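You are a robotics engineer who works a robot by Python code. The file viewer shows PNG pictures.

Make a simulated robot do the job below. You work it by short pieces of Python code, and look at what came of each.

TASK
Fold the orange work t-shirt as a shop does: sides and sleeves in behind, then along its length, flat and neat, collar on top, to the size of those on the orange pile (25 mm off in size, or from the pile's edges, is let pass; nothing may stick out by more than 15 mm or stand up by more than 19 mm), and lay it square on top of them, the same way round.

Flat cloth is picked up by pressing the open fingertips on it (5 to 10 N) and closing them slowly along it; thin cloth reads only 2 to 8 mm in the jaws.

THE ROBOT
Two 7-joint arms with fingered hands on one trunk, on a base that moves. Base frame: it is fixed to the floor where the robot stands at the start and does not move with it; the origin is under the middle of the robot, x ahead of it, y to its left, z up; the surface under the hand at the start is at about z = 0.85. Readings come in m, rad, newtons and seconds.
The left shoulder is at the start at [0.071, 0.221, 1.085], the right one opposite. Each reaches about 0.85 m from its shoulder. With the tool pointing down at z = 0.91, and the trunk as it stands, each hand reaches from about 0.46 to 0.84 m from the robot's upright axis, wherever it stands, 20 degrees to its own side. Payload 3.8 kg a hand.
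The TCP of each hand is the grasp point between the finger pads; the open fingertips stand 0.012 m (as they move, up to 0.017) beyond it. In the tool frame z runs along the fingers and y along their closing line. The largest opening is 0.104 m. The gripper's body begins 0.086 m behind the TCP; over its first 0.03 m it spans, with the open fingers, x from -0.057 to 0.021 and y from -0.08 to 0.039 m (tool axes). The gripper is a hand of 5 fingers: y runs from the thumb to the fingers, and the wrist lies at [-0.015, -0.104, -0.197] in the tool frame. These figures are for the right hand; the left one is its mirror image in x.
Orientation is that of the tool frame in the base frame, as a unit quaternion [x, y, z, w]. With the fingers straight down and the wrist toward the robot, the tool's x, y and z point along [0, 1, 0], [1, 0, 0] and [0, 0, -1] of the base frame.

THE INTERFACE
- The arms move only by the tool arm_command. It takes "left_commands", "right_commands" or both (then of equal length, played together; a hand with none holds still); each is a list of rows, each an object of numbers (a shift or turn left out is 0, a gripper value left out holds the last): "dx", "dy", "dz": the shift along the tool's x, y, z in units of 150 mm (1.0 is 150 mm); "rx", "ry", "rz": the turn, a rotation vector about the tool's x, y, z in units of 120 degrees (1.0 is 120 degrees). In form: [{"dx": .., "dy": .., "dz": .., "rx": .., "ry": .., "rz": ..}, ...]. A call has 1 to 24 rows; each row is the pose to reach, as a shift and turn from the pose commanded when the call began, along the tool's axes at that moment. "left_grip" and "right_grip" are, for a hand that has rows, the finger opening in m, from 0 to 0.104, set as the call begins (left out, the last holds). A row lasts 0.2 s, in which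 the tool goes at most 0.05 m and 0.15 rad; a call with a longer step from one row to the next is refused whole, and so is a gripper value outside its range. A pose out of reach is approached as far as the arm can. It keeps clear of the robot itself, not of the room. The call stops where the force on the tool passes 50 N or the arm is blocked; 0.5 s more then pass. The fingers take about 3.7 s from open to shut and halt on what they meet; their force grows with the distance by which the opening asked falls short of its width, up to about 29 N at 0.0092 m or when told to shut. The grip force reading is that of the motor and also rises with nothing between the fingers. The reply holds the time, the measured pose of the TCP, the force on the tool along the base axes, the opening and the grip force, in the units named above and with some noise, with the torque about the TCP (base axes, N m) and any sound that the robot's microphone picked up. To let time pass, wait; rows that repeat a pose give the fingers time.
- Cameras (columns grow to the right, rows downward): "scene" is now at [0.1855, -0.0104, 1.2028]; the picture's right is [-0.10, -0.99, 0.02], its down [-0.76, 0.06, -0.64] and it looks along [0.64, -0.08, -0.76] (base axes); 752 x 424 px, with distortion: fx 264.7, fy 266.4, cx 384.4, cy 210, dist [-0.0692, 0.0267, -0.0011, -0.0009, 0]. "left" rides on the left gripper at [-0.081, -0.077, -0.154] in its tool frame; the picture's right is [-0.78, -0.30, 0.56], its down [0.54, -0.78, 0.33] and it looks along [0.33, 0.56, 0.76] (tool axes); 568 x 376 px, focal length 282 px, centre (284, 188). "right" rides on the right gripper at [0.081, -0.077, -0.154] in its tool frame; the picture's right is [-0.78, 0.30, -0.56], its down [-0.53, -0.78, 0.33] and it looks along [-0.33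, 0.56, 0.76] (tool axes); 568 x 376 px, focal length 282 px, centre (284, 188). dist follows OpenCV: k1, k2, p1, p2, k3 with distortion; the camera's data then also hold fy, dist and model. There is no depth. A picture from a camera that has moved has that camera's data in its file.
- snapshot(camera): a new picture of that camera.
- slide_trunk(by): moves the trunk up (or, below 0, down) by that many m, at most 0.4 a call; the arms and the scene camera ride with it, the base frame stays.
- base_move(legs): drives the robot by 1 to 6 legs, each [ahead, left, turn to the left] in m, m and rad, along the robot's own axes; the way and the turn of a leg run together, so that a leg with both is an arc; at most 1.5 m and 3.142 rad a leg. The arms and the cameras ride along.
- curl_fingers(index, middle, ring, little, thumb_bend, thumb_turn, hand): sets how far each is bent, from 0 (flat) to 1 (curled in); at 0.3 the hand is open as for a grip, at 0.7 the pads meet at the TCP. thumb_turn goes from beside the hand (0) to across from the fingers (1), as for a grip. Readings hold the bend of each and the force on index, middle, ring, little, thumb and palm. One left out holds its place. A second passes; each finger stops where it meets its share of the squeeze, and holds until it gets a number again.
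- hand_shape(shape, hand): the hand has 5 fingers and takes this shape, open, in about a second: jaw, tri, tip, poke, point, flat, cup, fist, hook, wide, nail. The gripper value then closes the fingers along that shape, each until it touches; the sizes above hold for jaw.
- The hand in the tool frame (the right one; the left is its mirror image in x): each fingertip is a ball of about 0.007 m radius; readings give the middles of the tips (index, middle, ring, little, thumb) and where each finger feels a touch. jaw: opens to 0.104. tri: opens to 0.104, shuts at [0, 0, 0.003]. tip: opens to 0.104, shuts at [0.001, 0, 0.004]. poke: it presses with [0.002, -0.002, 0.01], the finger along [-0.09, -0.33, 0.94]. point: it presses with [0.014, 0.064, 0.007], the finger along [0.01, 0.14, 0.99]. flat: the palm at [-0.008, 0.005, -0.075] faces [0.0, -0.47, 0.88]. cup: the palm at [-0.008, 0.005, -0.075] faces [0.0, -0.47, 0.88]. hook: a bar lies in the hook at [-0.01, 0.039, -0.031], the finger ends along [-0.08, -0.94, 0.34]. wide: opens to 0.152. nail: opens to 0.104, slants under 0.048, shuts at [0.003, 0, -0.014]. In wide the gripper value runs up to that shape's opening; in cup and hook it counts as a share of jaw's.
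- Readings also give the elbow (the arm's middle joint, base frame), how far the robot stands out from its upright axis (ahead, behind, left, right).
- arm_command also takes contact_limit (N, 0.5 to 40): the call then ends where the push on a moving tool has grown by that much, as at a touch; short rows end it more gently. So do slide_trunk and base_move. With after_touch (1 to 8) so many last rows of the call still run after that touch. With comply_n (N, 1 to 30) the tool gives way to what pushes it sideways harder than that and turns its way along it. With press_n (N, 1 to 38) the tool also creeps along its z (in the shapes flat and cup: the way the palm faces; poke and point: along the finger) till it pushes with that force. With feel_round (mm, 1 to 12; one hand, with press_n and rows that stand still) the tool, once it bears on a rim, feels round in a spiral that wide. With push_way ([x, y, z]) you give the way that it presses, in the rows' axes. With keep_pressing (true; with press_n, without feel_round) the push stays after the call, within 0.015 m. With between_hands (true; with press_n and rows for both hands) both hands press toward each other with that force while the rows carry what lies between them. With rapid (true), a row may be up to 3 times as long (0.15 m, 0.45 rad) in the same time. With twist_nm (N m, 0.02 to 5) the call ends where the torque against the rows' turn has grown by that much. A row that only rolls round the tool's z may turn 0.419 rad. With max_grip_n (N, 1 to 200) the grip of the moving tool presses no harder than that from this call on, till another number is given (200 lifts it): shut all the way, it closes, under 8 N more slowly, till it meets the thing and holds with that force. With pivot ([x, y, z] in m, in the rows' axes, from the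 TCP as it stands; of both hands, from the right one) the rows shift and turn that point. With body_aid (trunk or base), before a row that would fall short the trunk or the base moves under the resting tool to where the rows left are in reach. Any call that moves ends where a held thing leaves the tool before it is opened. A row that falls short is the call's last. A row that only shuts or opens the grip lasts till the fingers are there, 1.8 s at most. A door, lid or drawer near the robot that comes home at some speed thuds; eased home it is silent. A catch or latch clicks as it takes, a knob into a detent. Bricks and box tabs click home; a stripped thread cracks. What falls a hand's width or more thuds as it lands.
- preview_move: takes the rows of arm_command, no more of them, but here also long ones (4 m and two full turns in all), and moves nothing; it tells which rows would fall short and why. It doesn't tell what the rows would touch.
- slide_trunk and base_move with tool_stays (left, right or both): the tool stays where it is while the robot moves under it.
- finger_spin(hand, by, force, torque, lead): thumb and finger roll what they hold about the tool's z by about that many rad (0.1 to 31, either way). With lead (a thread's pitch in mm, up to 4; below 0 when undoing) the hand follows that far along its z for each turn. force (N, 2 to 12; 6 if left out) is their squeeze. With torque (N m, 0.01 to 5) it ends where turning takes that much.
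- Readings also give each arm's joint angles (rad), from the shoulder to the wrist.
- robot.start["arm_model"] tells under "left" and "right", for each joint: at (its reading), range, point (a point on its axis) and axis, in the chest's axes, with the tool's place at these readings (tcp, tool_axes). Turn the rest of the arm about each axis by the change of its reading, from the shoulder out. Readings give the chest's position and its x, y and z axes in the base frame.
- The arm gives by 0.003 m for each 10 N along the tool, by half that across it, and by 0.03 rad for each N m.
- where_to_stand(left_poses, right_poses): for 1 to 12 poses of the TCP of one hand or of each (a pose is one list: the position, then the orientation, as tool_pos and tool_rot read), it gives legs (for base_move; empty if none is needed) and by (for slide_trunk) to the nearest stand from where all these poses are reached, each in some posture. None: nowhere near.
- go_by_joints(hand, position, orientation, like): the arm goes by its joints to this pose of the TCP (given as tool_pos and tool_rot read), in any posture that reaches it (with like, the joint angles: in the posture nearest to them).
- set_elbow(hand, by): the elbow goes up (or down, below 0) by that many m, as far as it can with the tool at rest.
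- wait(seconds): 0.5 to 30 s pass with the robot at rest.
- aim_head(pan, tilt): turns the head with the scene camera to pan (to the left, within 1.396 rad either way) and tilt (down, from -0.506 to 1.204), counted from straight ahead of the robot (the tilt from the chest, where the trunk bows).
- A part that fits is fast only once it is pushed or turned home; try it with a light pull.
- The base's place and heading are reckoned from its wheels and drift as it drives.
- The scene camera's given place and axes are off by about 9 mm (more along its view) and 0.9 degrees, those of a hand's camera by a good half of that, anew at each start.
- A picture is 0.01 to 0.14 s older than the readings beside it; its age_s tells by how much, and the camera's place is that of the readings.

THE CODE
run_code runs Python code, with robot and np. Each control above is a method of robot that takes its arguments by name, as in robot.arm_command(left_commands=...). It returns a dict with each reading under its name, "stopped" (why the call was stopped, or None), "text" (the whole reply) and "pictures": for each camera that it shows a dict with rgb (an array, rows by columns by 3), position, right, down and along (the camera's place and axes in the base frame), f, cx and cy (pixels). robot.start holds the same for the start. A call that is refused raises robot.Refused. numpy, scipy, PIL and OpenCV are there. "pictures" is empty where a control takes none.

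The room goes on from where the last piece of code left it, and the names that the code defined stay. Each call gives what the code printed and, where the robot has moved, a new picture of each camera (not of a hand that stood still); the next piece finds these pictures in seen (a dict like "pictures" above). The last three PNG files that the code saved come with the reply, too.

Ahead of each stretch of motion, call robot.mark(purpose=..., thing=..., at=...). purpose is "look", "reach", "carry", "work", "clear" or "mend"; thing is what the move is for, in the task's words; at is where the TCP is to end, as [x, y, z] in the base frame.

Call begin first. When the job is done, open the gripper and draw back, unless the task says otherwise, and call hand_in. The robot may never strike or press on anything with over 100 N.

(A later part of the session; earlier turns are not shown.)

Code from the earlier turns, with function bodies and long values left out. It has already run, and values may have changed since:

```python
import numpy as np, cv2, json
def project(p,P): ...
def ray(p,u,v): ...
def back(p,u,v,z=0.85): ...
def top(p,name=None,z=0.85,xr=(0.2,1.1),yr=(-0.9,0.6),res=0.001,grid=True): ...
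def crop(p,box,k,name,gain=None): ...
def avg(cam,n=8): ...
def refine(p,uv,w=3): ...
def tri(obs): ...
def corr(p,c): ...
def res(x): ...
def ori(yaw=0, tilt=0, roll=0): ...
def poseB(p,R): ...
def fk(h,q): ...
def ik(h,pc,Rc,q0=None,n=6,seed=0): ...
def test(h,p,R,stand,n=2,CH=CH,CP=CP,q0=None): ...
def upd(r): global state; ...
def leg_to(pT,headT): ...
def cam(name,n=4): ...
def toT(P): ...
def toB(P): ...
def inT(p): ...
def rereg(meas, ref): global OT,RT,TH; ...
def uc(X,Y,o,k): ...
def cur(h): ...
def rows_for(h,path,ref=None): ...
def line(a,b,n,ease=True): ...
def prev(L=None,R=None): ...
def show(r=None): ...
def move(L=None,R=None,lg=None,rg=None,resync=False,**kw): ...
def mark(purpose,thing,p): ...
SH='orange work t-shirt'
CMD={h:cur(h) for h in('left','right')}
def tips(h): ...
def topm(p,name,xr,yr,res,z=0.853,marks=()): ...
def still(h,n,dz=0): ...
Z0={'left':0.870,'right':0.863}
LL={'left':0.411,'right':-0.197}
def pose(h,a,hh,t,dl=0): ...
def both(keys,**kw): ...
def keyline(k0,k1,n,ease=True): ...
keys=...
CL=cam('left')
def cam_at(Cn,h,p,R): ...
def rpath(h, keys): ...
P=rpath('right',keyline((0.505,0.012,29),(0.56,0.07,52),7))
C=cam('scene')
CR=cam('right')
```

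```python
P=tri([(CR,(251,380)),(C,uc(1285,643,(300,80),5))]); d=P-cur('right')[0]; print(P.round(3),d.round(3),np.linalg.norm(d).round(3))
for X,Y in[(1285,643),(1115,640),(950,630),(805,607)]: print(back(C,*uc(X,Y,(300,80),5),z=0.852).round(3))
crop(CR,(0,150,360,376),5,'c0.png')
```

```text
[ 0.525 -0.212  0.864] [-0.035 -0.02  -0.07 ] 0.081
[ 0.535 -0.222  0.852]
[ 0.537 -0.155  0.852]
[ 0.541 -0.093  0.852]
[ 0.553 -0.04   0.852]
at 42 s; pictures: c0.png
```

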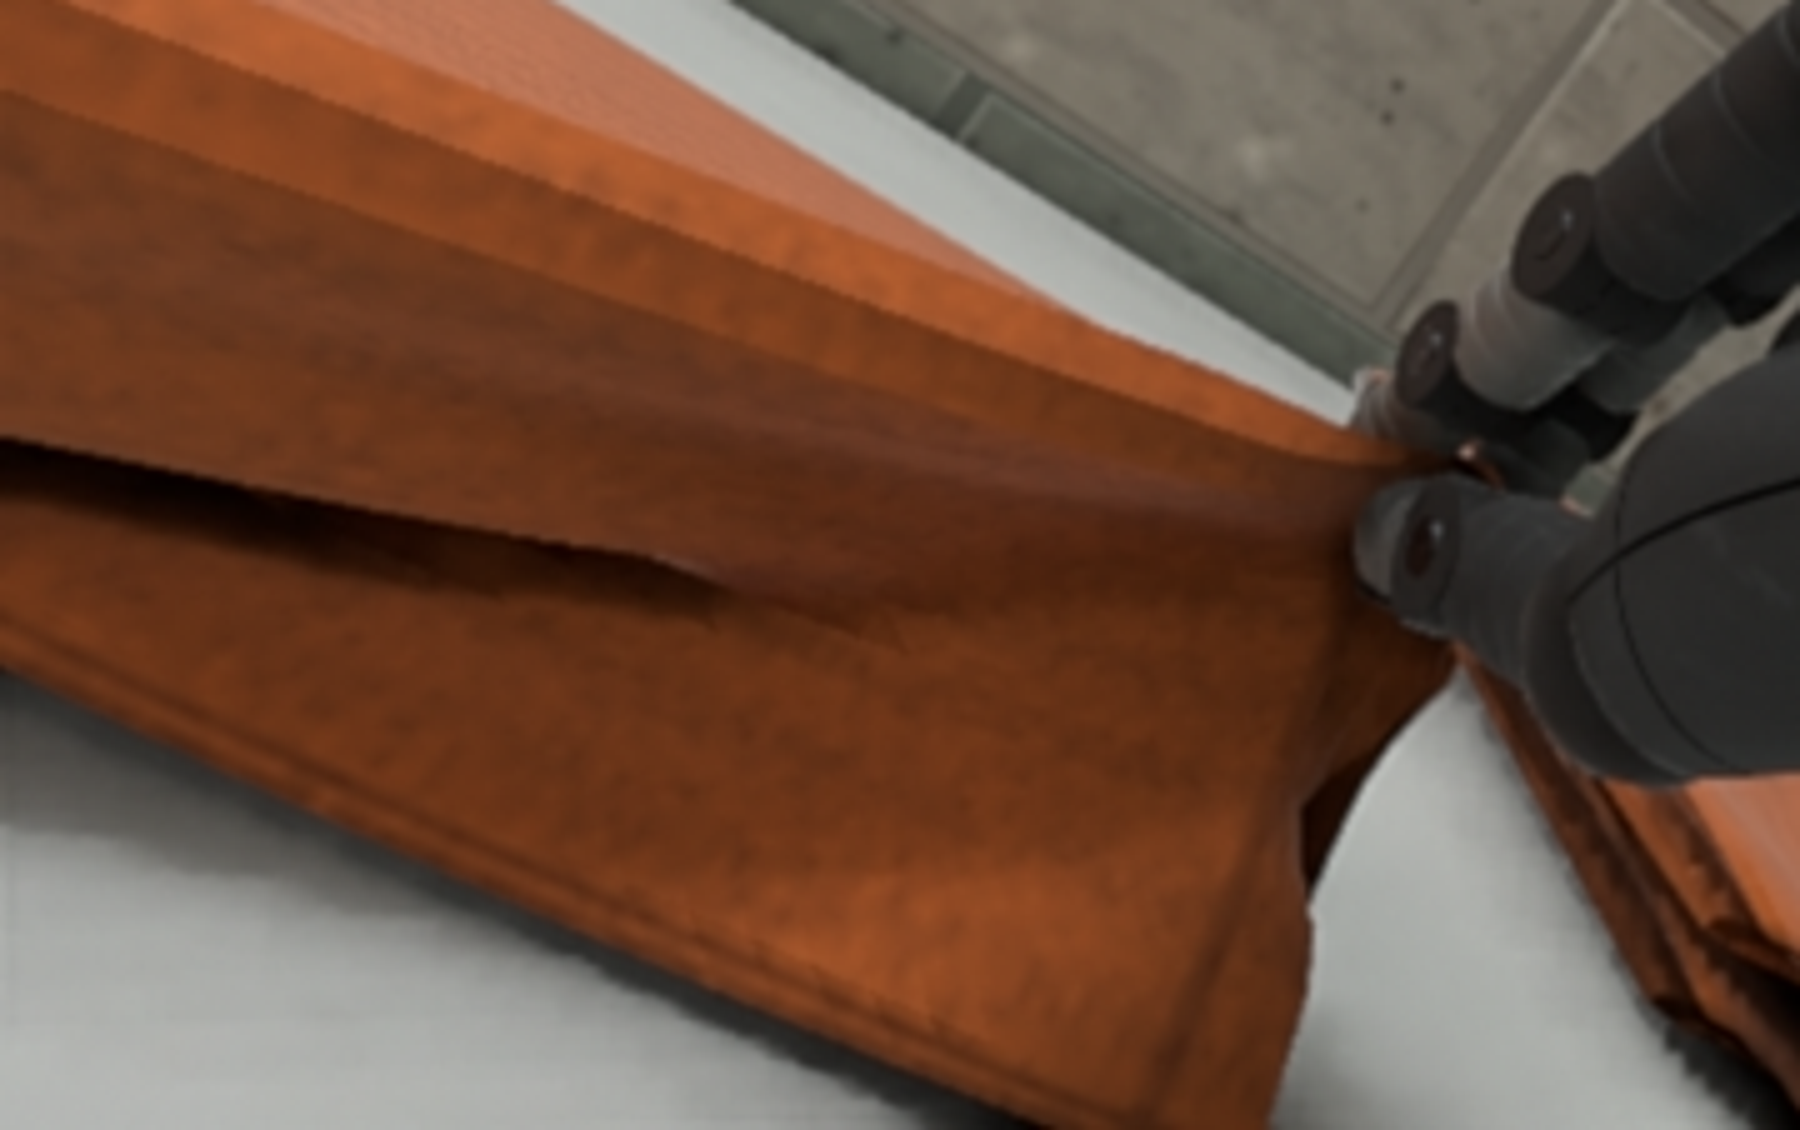

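```python
P=line(CMD['right'],pose('right',0.572,0.145,52,0.056),7); print(prev(R=P))
mark('mend',SH,P[-1][0])
r=move(R=P); show()
C=cam('scene',2);CR=cam('right',2);crop(C,(300,60,640,260),5,'c0.png')
```

```text
every row is in reach
right fingertips at the last pose, as now bent (base frame): [[0.493, -0.329, 1.009], [0.486, -0.345, 1.008], [0.475, -0.359, 1.007], [0.462, -0.371, 1.018], [0.482, -0.333, 1.0]]
t 43.9 stopped None
left [0.5043 0.4114 0.8817] ypr [ 0.  28.9  0.2] F [ 0.2 -0.6 -0.3] w 0.0 gf 28.9 ff [0.1, 0.0, 0.0, 0.0, 0.0, 0.0] elb [0.07 0.63 1.08] q [ 1.67  1.76 -1.79  2.49  0.13 -0.75  1.43]
right [ 0.5715 -0.1407  1.0075] ypr [ 0.4 52.2 -0.6] F [-1.4 -0.3  0. ] w 0.0 gf 28.9 ff [0.1, 0.0, 0.1, 0.1, 0.1, 0.1] elb [ 0.12 -0.39  1.01] q [ 0.24  1.32 -0.13  2.46 -0.11 -0.9   1.38]
at 45 s; pictures: scene, right, c0.png
```

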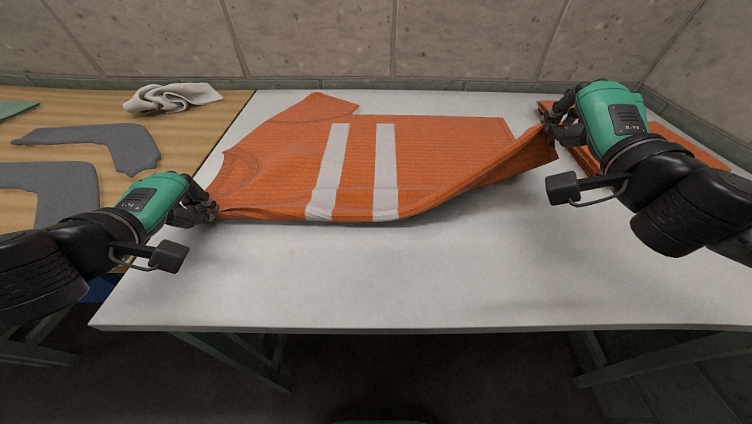

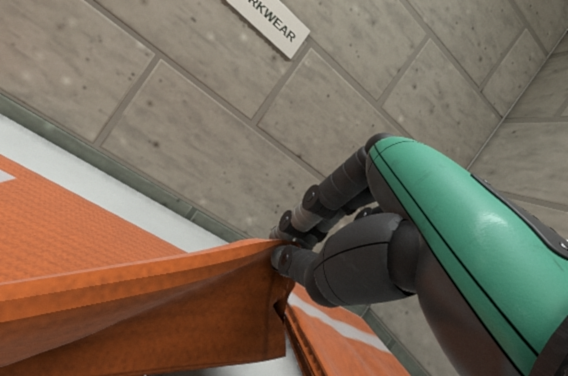

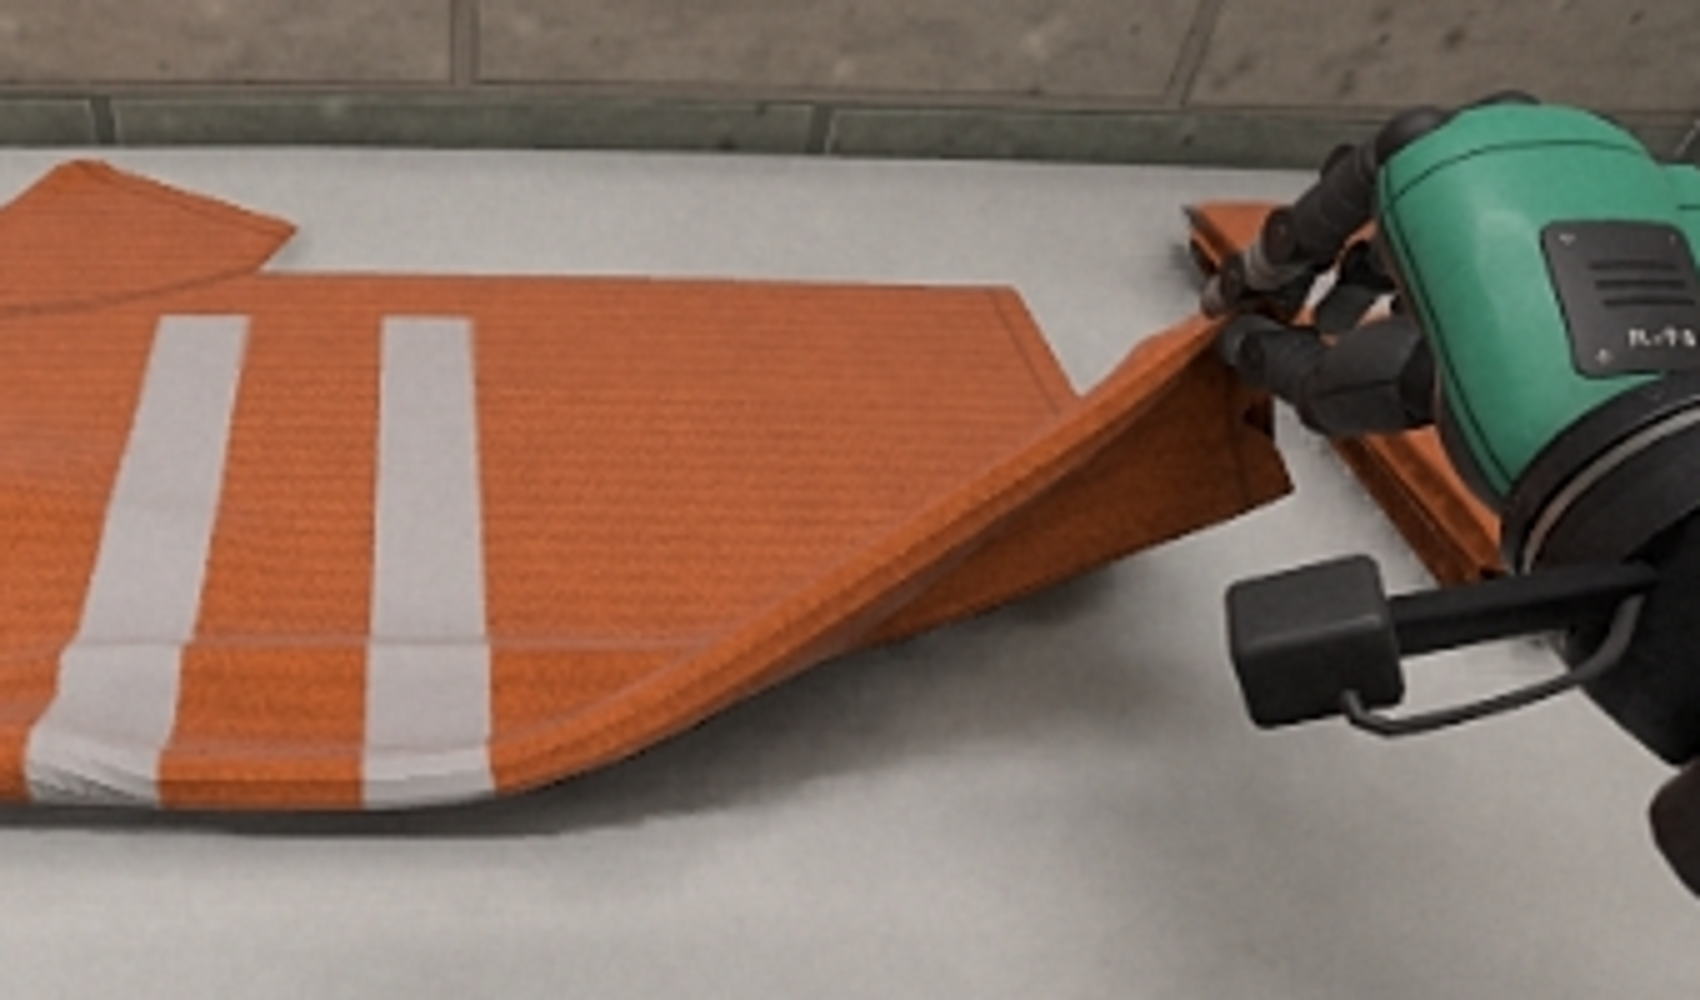

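```python
o=[(CR,(285,356)),(C,uc(1293,490,(300,60),5))];P=tri(o); d=P-cur('right')[0]; print(P.round(3),d.round(3),np.linalg.norm(d).round(3),[np.round(project(p,P)[0]-uv,1) for p,uv in o])
for X,Y in[(1115,555),(950,620),(870,648)]: print(back(C,*uc(X,Y,(300,60),5),z=0.852).round(3))
crop(CR,(0,150,360,376),5,'c0.png')
```

```text
[ 0.6   -0.221  0.921] [ 0.028 -0.08  -0.086] 0.121 [array([-1. , -0.6]), array([0.6, 0.1])]
[ 0.645 -0.195  0.852]
[ 0.602 -0.11   0.852]
[ 0.586 -0.073  0.852]
at 45 s; pictures: c0.png
```

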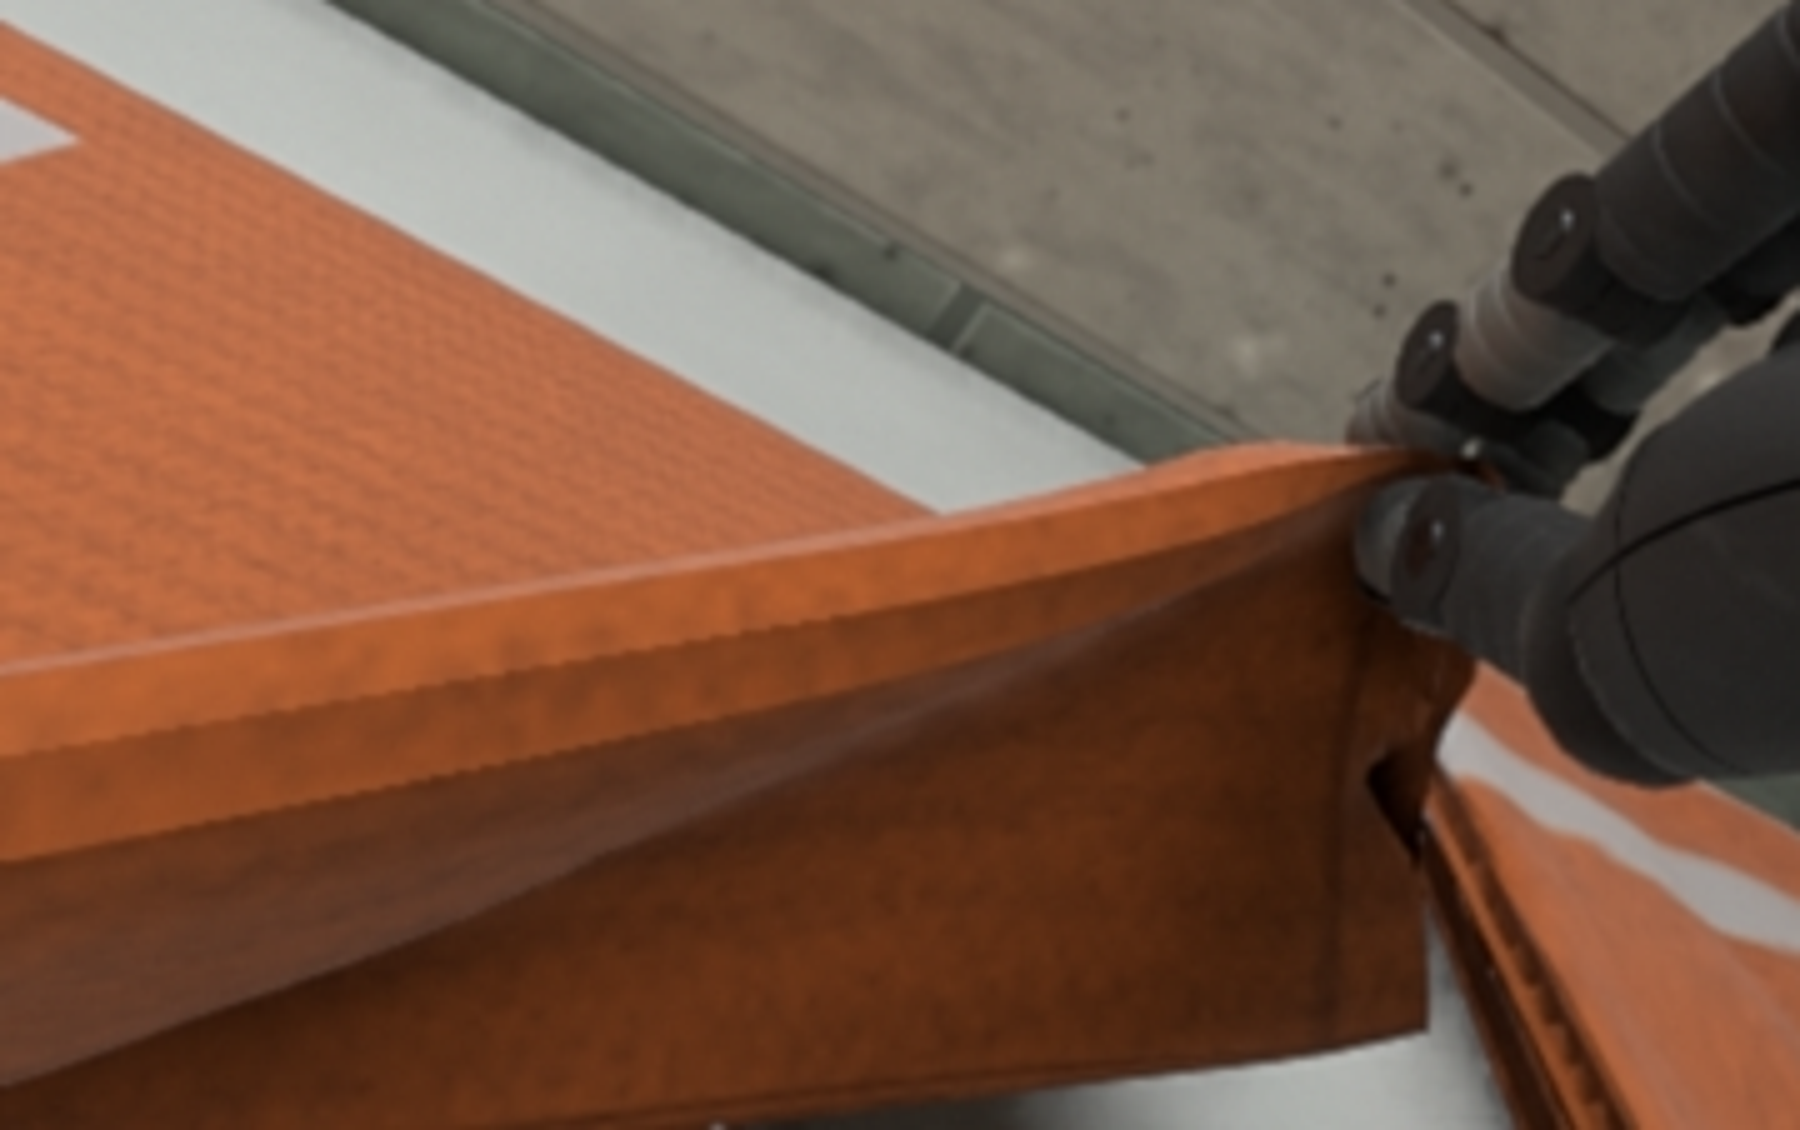

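```python
from scipy.interpolate import PchipInterpolator
def spl(keys,n,ease=True,w=None):
    K=np.array(keys,float); w=w if w is not None else np.r_[1,1,1,[0.002]*(K.shape[1]-3)]
    d=np.r_[0,np.cumsum(np.linalg.norm(np.diff(K,axis=0)*w,axis=1))]; f=PchipInterpolator(d/d[-1],K)
    t=np.arange(1,n+1)/n
    if ease: t=0.5*t+0.5*(3*t*t-2*t**3)
    return f(t)
def P6(K): return [(np.array(k[:3]),ori(*k[3:6])) for k in K]   # a,l,z,yaw,tilt,roll
z=Z0['right']
P=P6(spl([(0.572,-0.141,z+.145,0,52,0),(0.553,-0.147,z+.113,12,48,0),(0.533,-0.159,z+.08,16,41,0),(0.519,-0.174,z+.052,14,35,0)],9)); t=prev(R=P); print(t)
if t.startswith('every'):
    mark('mend',SH,P[-1][0]); r=move(R=P); show()
    C=cam('scene',2);CR=cam('right',2);crop(C,(300,80,640,280),5,'c0.png')
```

```text
every row is in reach
right fingertips at the last pose, as now bent (base frame): [[0.43, -0.34, 0.914], [0.427, -0.356, 0.914], [0.42, -0.373, 0.914], [0.413, -0.388, 0.927], [0.419, -0.345, 0.908]]
t 47.6 stopped None
left [0.5043 0.4115 0.8816] ypr [ 0.  28.9  0.2] F [ 0.3 -0.4 -0.2] w 0.0 gf 29.3 ff [0.0, 0.1, 0.0, 0.1, 0.0, 0.1] elb [0.07 0.63 1.08] q [ 1.67  1.76 -1.79  2.49  0.13 -0.75  1.43]
right [ 0.5185 -0.1743  0.9151] ypr [14.1 35.1 -0.1] F [-1.1  0.1  0.5] w 0.0 gf 29.2 ff [0.0, 0.1, 0.1, 0.0, 0.0, 0.0] elb [ 0.04 -0.39  1.02] q [-0.78  1.22  0.81  2.42  0.51 -0.45  0.83]
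at 48 s; pictures: scene, right, c0.png
```

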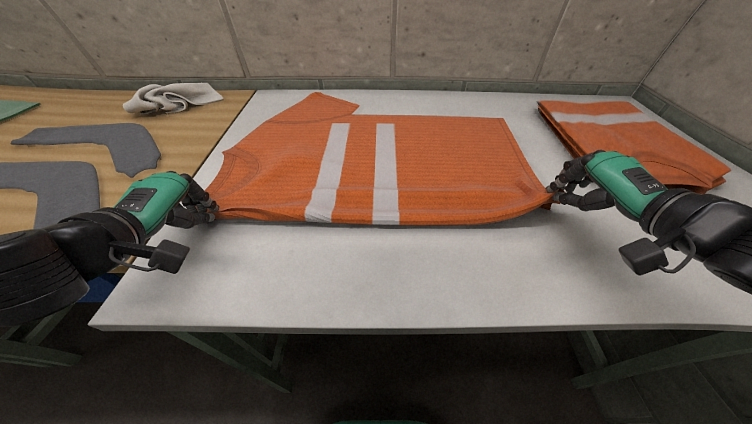

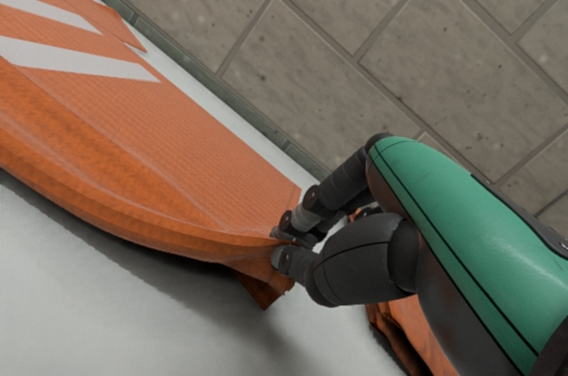

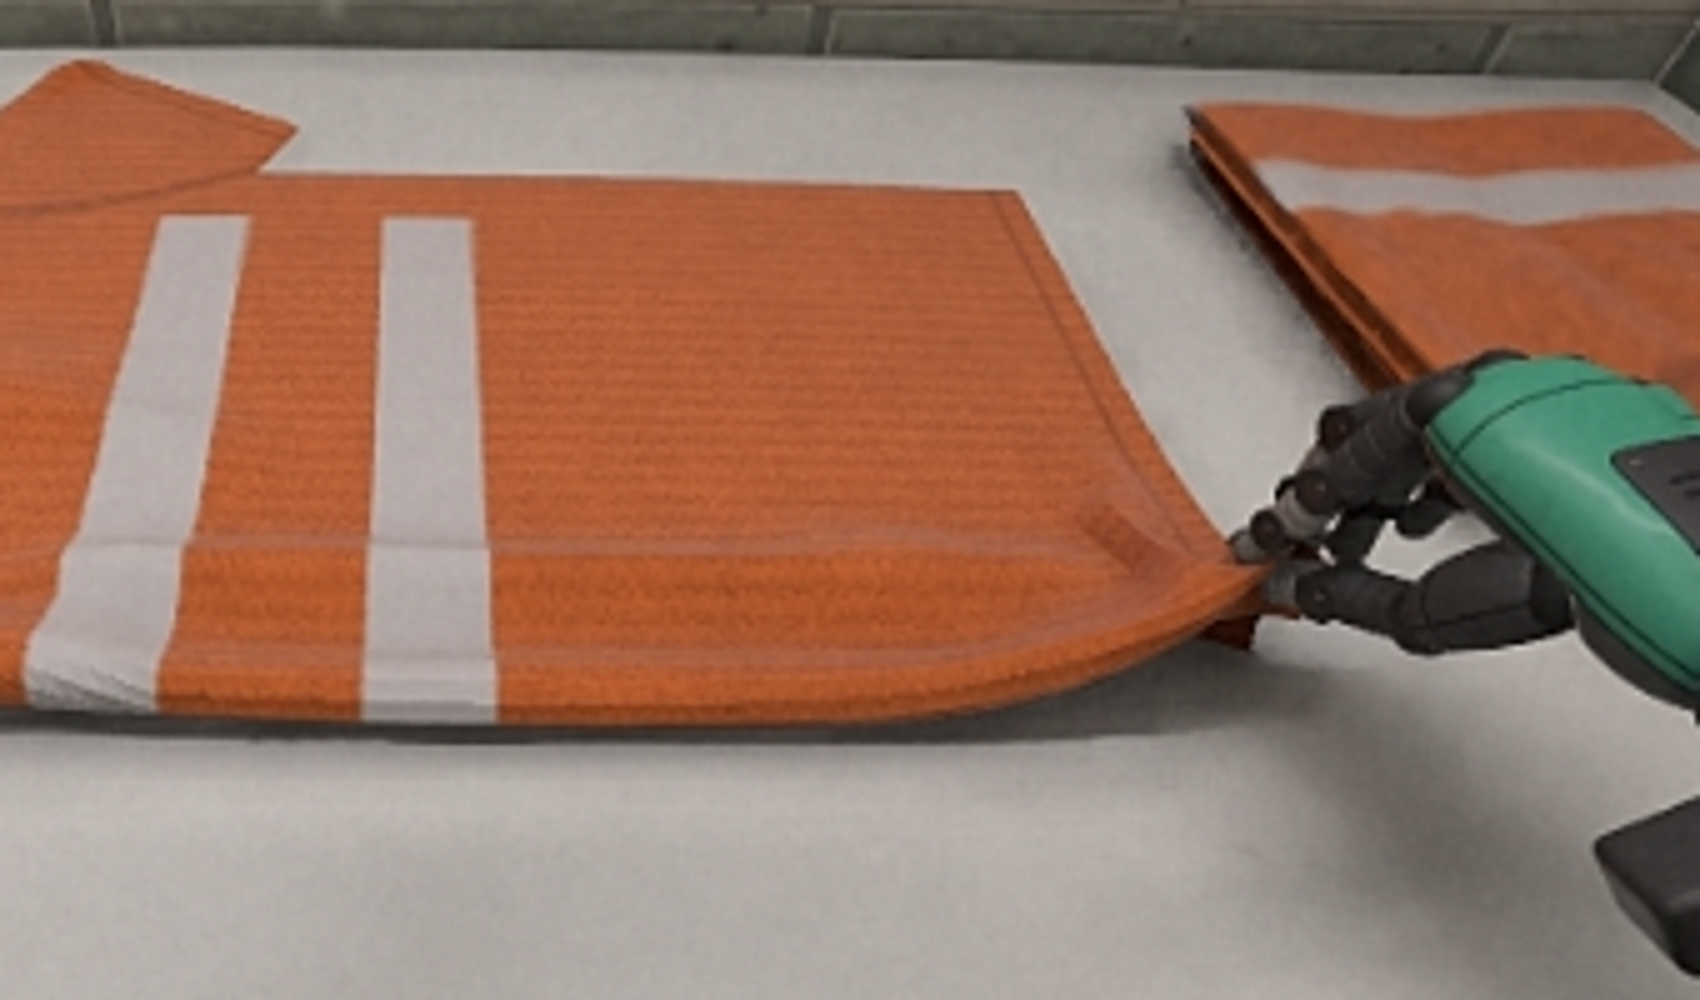

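```python
print(back(CR,264,311,z=0.851).round(3),back(C,*uc(1250,652,(300,80),5),z=0.851).round(3))
crop(CR,(170,190,340,330),9,'c0.png',1.3); crop(C,(500,160,600,230),14,'c1.png',1.3)
```

```text
[ 0.536 -0.209  0.851] [ 0.532 -0.208  0.851]
at 48 s; pictures: c0.png, c1.png
```

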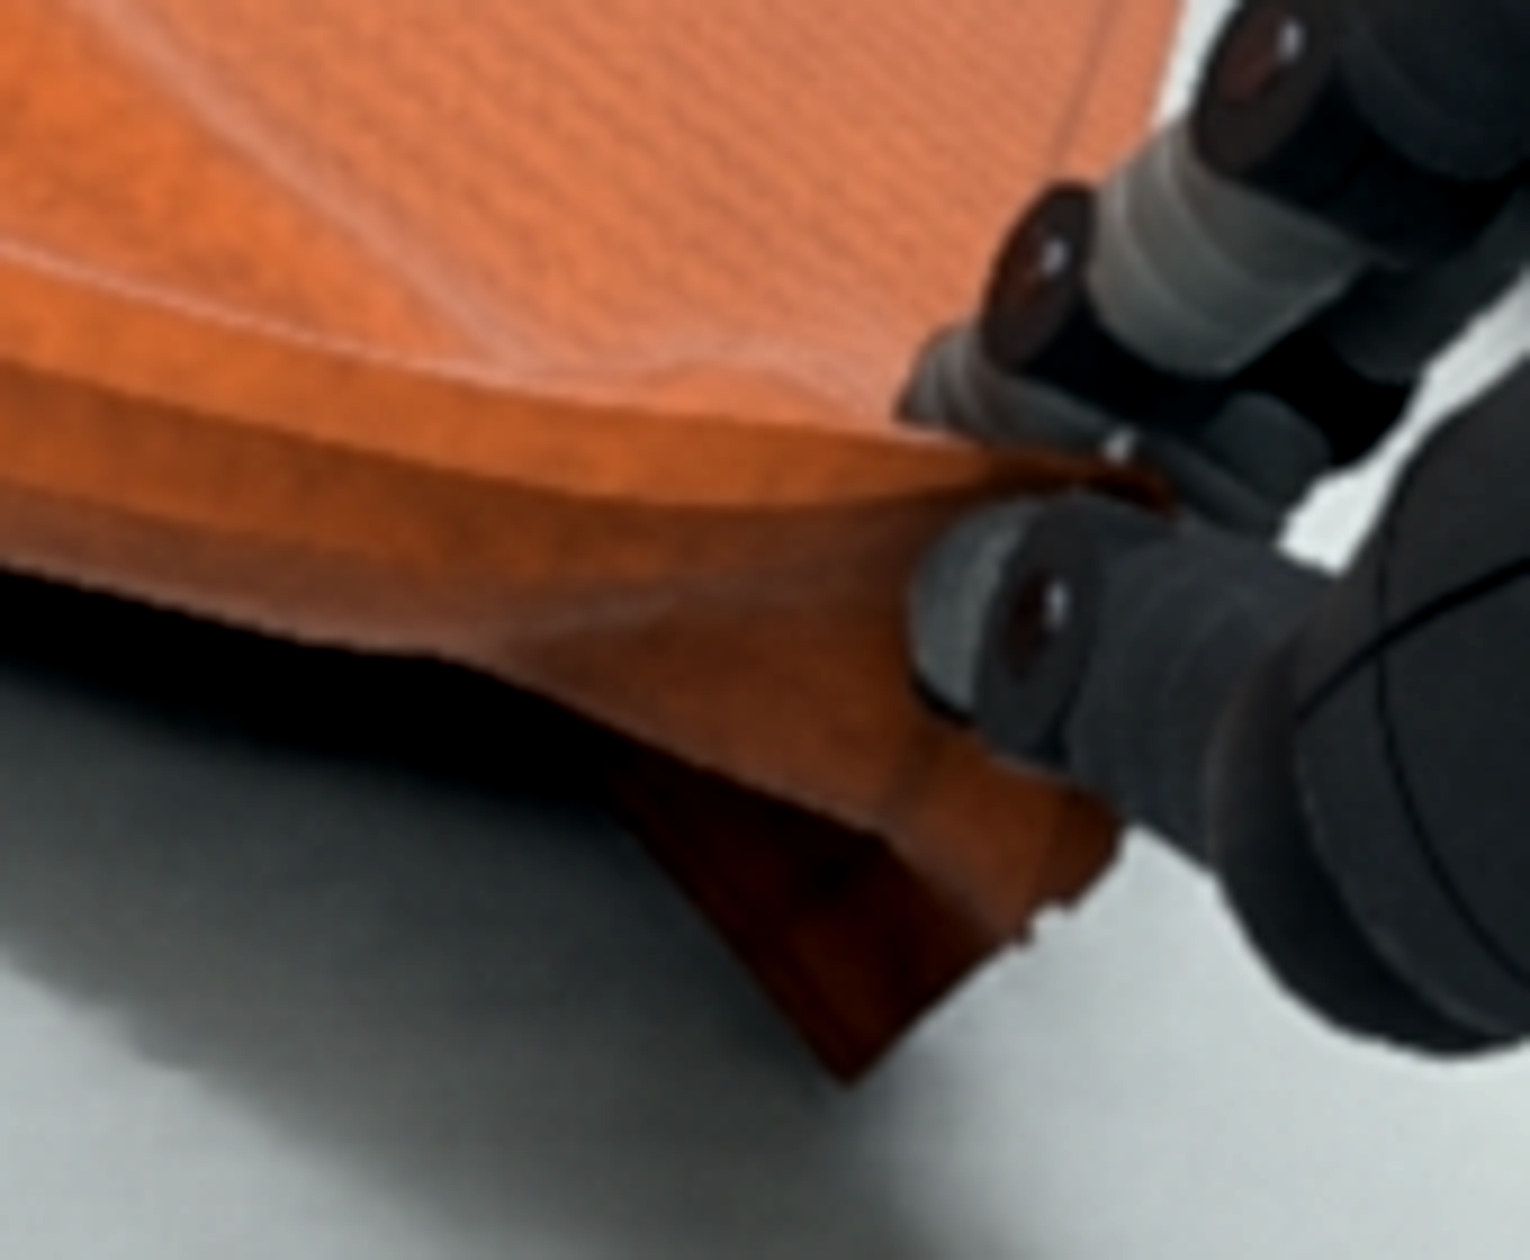

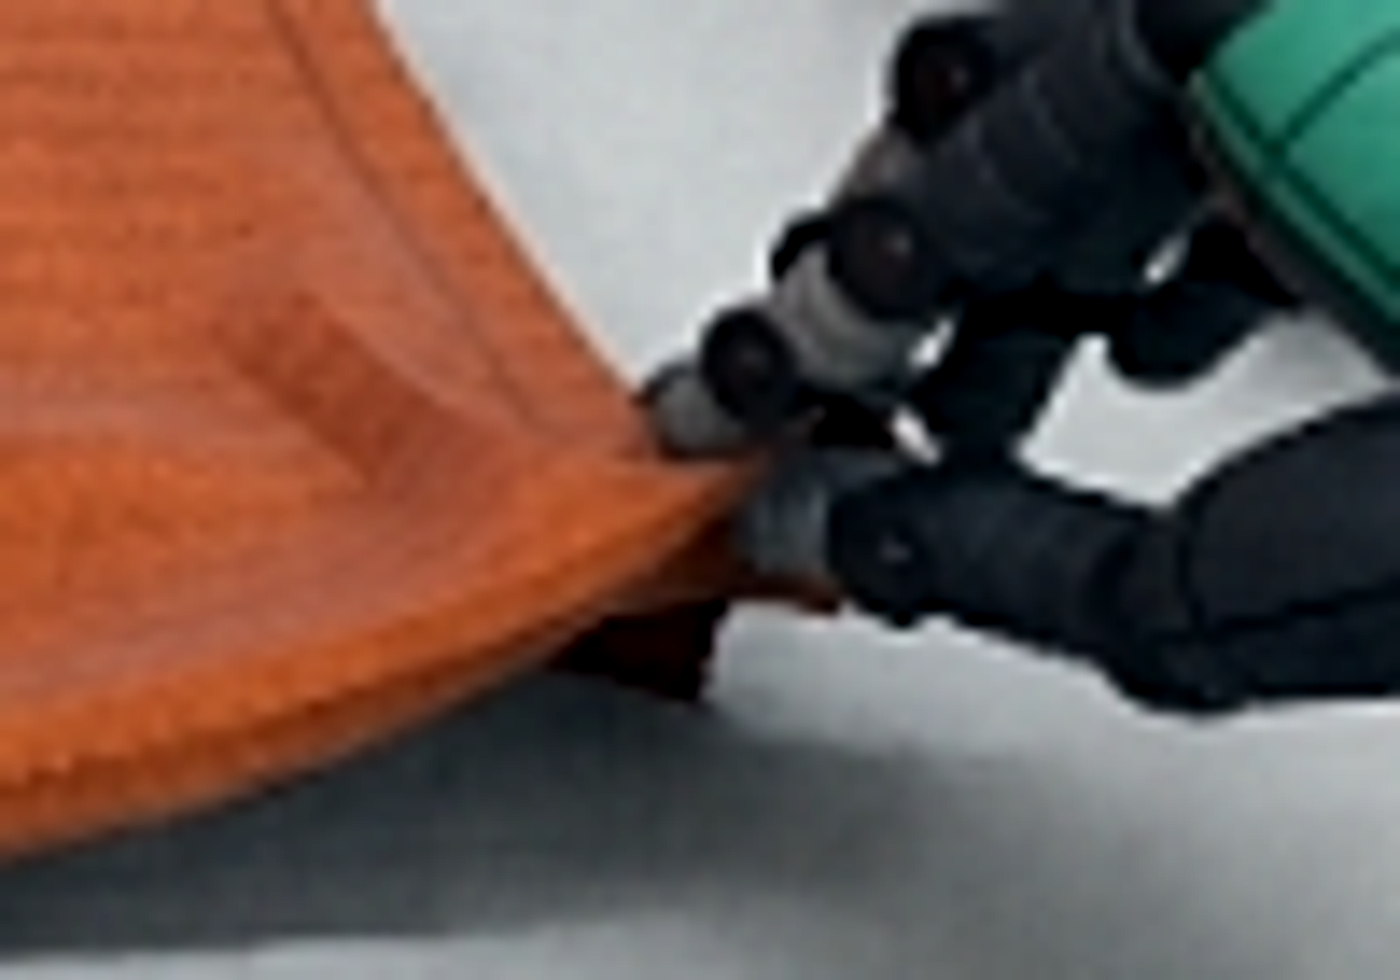

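```python
mark('work',SH,CMD['right'][0]+[-0.06,0,0])
r=upd(robot.base_move(legs=[[-0.06,0,0]])); CMD={h:cur(h) for h in('left','right')}; show()
C=cam('scene',2);CR=cam('right',2)
crop(CR,(170,190,340,330),9,'c0.png',1.3); top(C,'t0.png',z=0.855,xr=(0.3,1.1),yr=(-0.4,0.6),res=0.0007)
```

```text
t 49.6 stopped None
left [0.4456 0.4113 0.8808] ypr [ 0.  28.9  0.2] F [0.  0.2 0. ] w 0.0 gf 28.7 ff [0.0, 0.1, 0.1, 0.0, 0.0, 0.0] elb [0.01 0.63 1.08] q [ 1.67  1.76 -1.79  2.49  0.13 -0.75  1.43]
right [ 0.4599 -0.1742  0.9144] ypr [14.1 35.   0. ] F [-0.9 -0.1  0.5] w 0.0 gf 29.3 ff [0.0, 0.0, 0.0, 0.1, 0.1, 0.0] elb [-0.02 -0.39  1.02] q [-0.77  1.23  0.8   2.42  0.51 -0.45  0.83]
at 51 s; pictures: scene, right, left, c0.png, t0.png
```

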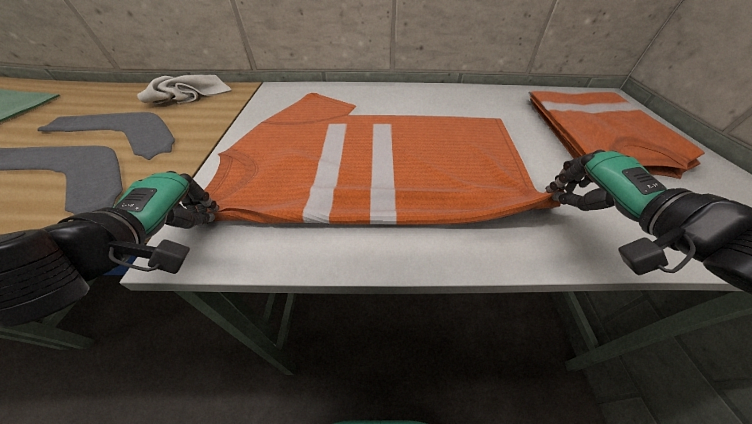

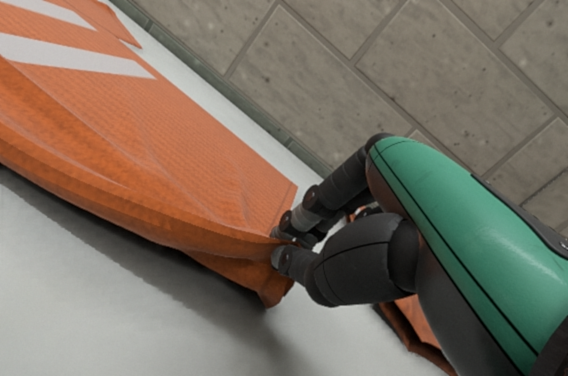

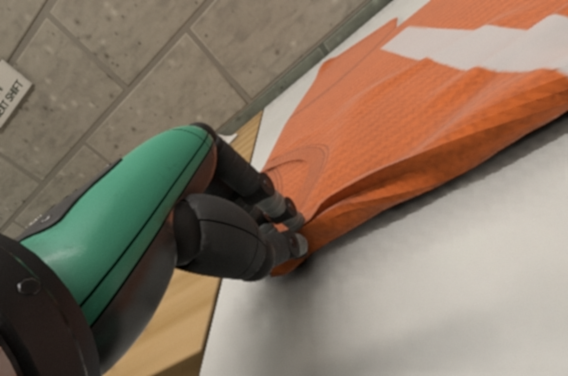

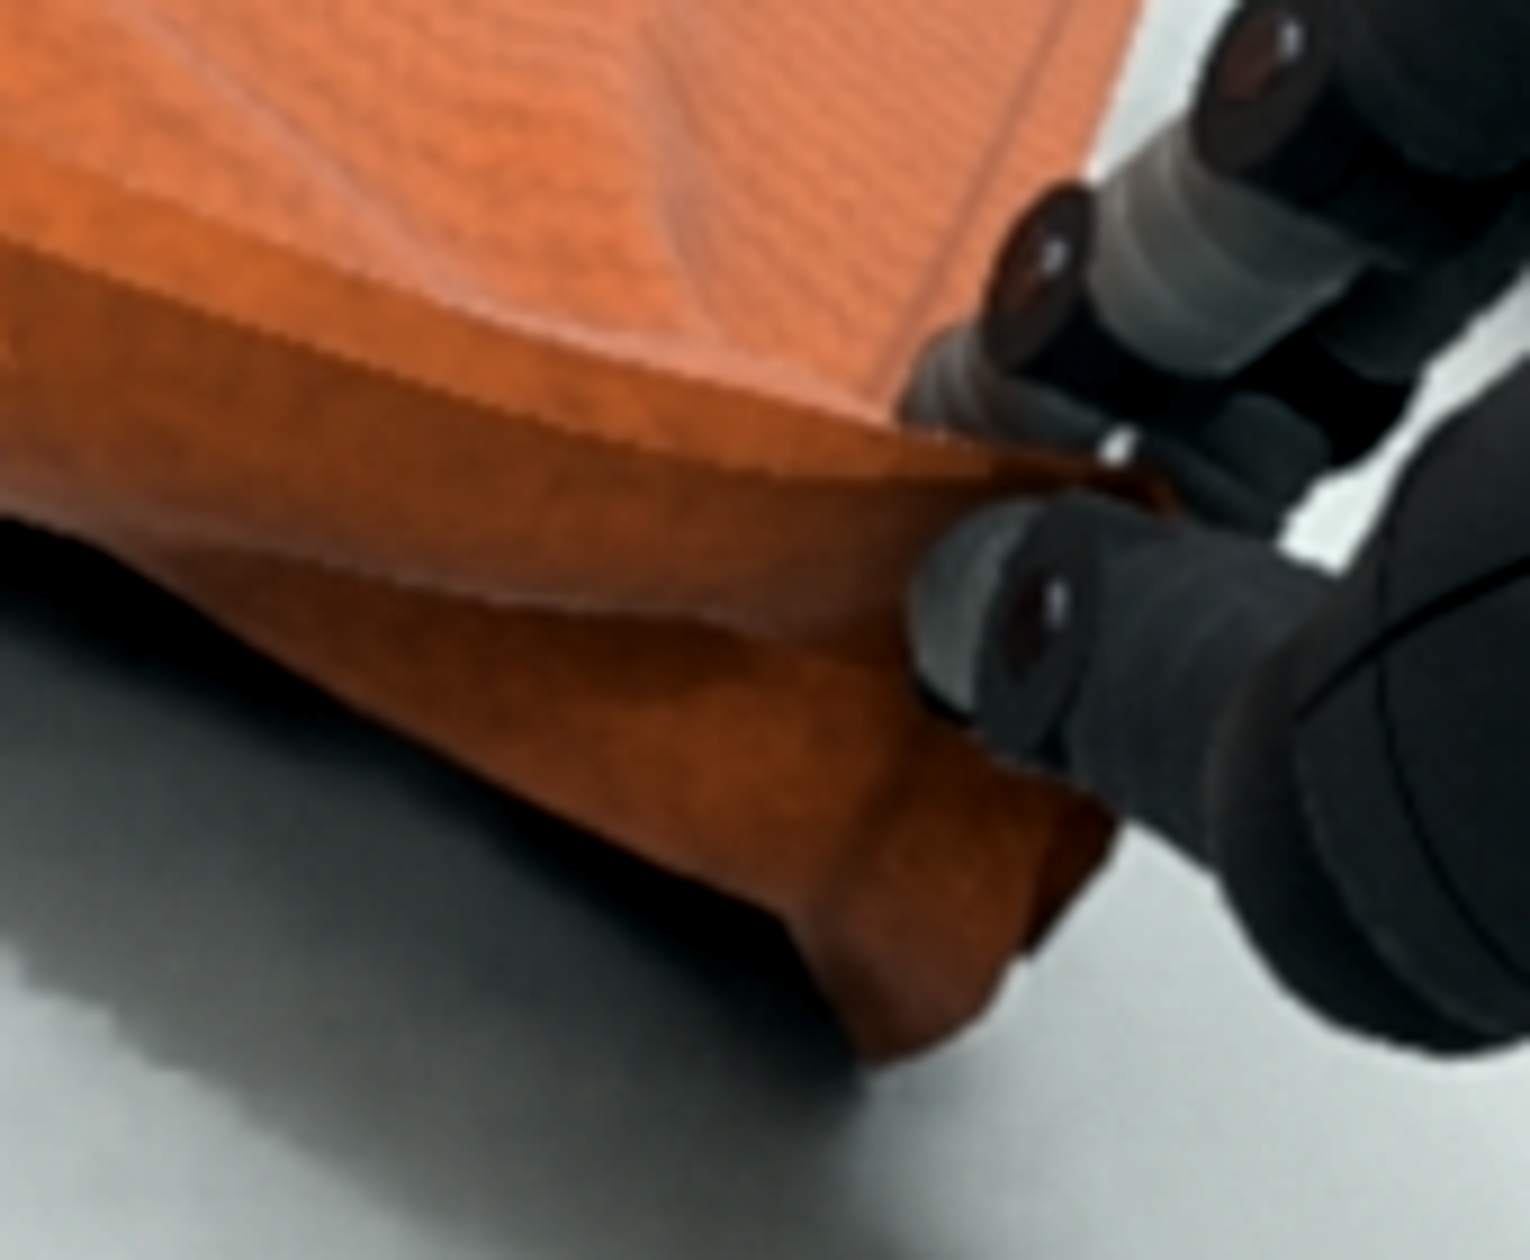

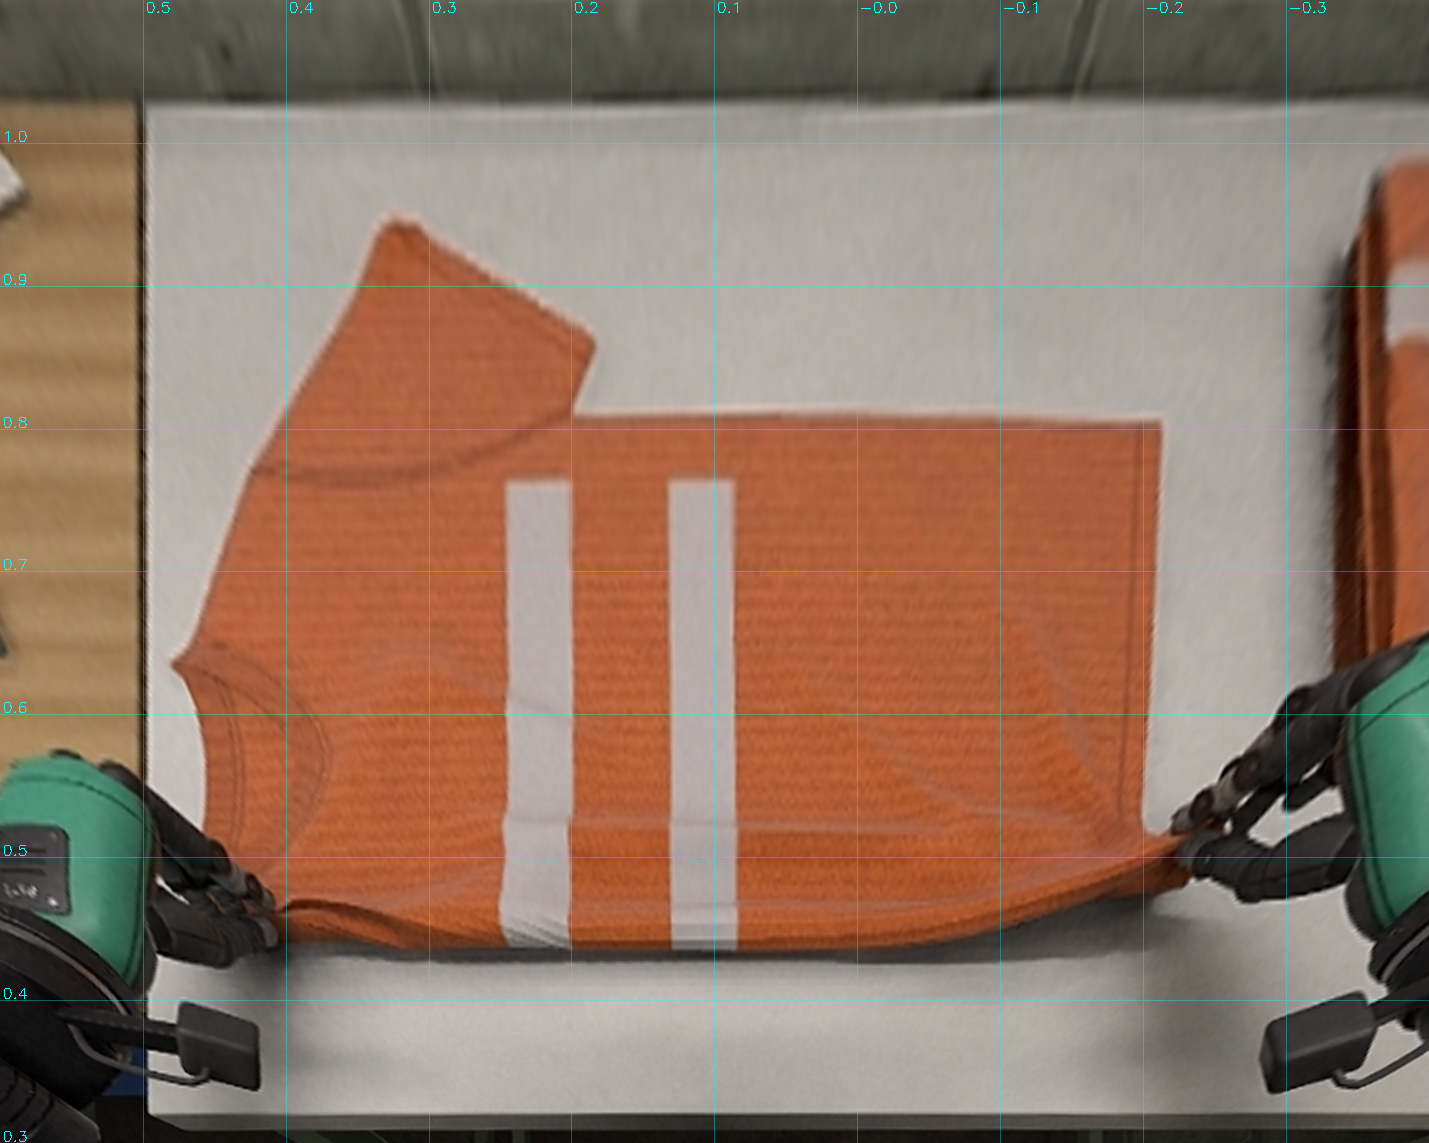

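```python
zr,zl=Z0['right'],Z0['left']
mark('work',SH,[0.444,-0.197,zr+.011])
P=P6(spl([(0.46,-0.174,zr+.051,14,35,0),(0.449,-0.187,zr+.03,8,30,0),(0.443,-0.198,zr+.011,0,27,0)],6))
L=line(CMD['left'],pose('left',0.443,0.011,27),6)
r=move(L,P); show()
C=cam('scene',1);CR=cam('right',1); crop(CR,(120,150,360,340),6,'c0.png',1.3)
mark('clear',SH,[0.415,-0.205,zr+.07])
r=move(still('left',5),still('right',5),0.035,0.035); show()
```

```text
t 53.4 stopped None
left [0.4426 0.4112 0.8818] ypr [-0.  27.2  0.1] F [-0.  -0.5 -0.2] w 0.0 gf 29.1 ff [0.1, 0.1, 0.0, 0.0, 0.0, 0.0] elb [0.01 0.63 1.08] q [ 1.67  1.76 -1.77  2.5   0.21 -0.76  1.38]
right [ 0.4424 -0.198   0.8752] ypr [-0.1 27.2 -0. ] F [-0.4  0.9  1. ] w 0.0 gf 28.7 ff [0.1, 0.0, 0.0, 0.1, 0.1, 0.0] elb [-0.02 -0.39  1.01] q [-0.7   1.22  0.65  2.47  0.31 -0.77  1.06]
t 55.2 stopped None
left [0.4425 0.4112 0.8818] ypr [ 0.1 27.2  0.1] F [-0.   0.1 -0.1] w 0.0357 gf 0.0 ff [0.0, 0.0, 0.0, 0.0, 0.0, 0.0] elb [0.01 0.63 1.08] q [ 1.67  1.76 -1.77  2.5   0.21 -0.76  1.38]
right [ 0.4422 -0.1983  0.8749] ypr [-0.1 27.1  0. ] F [-0.5 -0.1  0.6] w 0.0351 gf 0.1 ff [0.1, 0.0, 0.1, 0.0, 0.1, 0.0] elb [-0.02 -0.39  1.01] q [-0.7   1.22  0.65  2.47  0.31 -0.77  1.06]
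at 55 s; pictures: scene, right, left, c0.png
```

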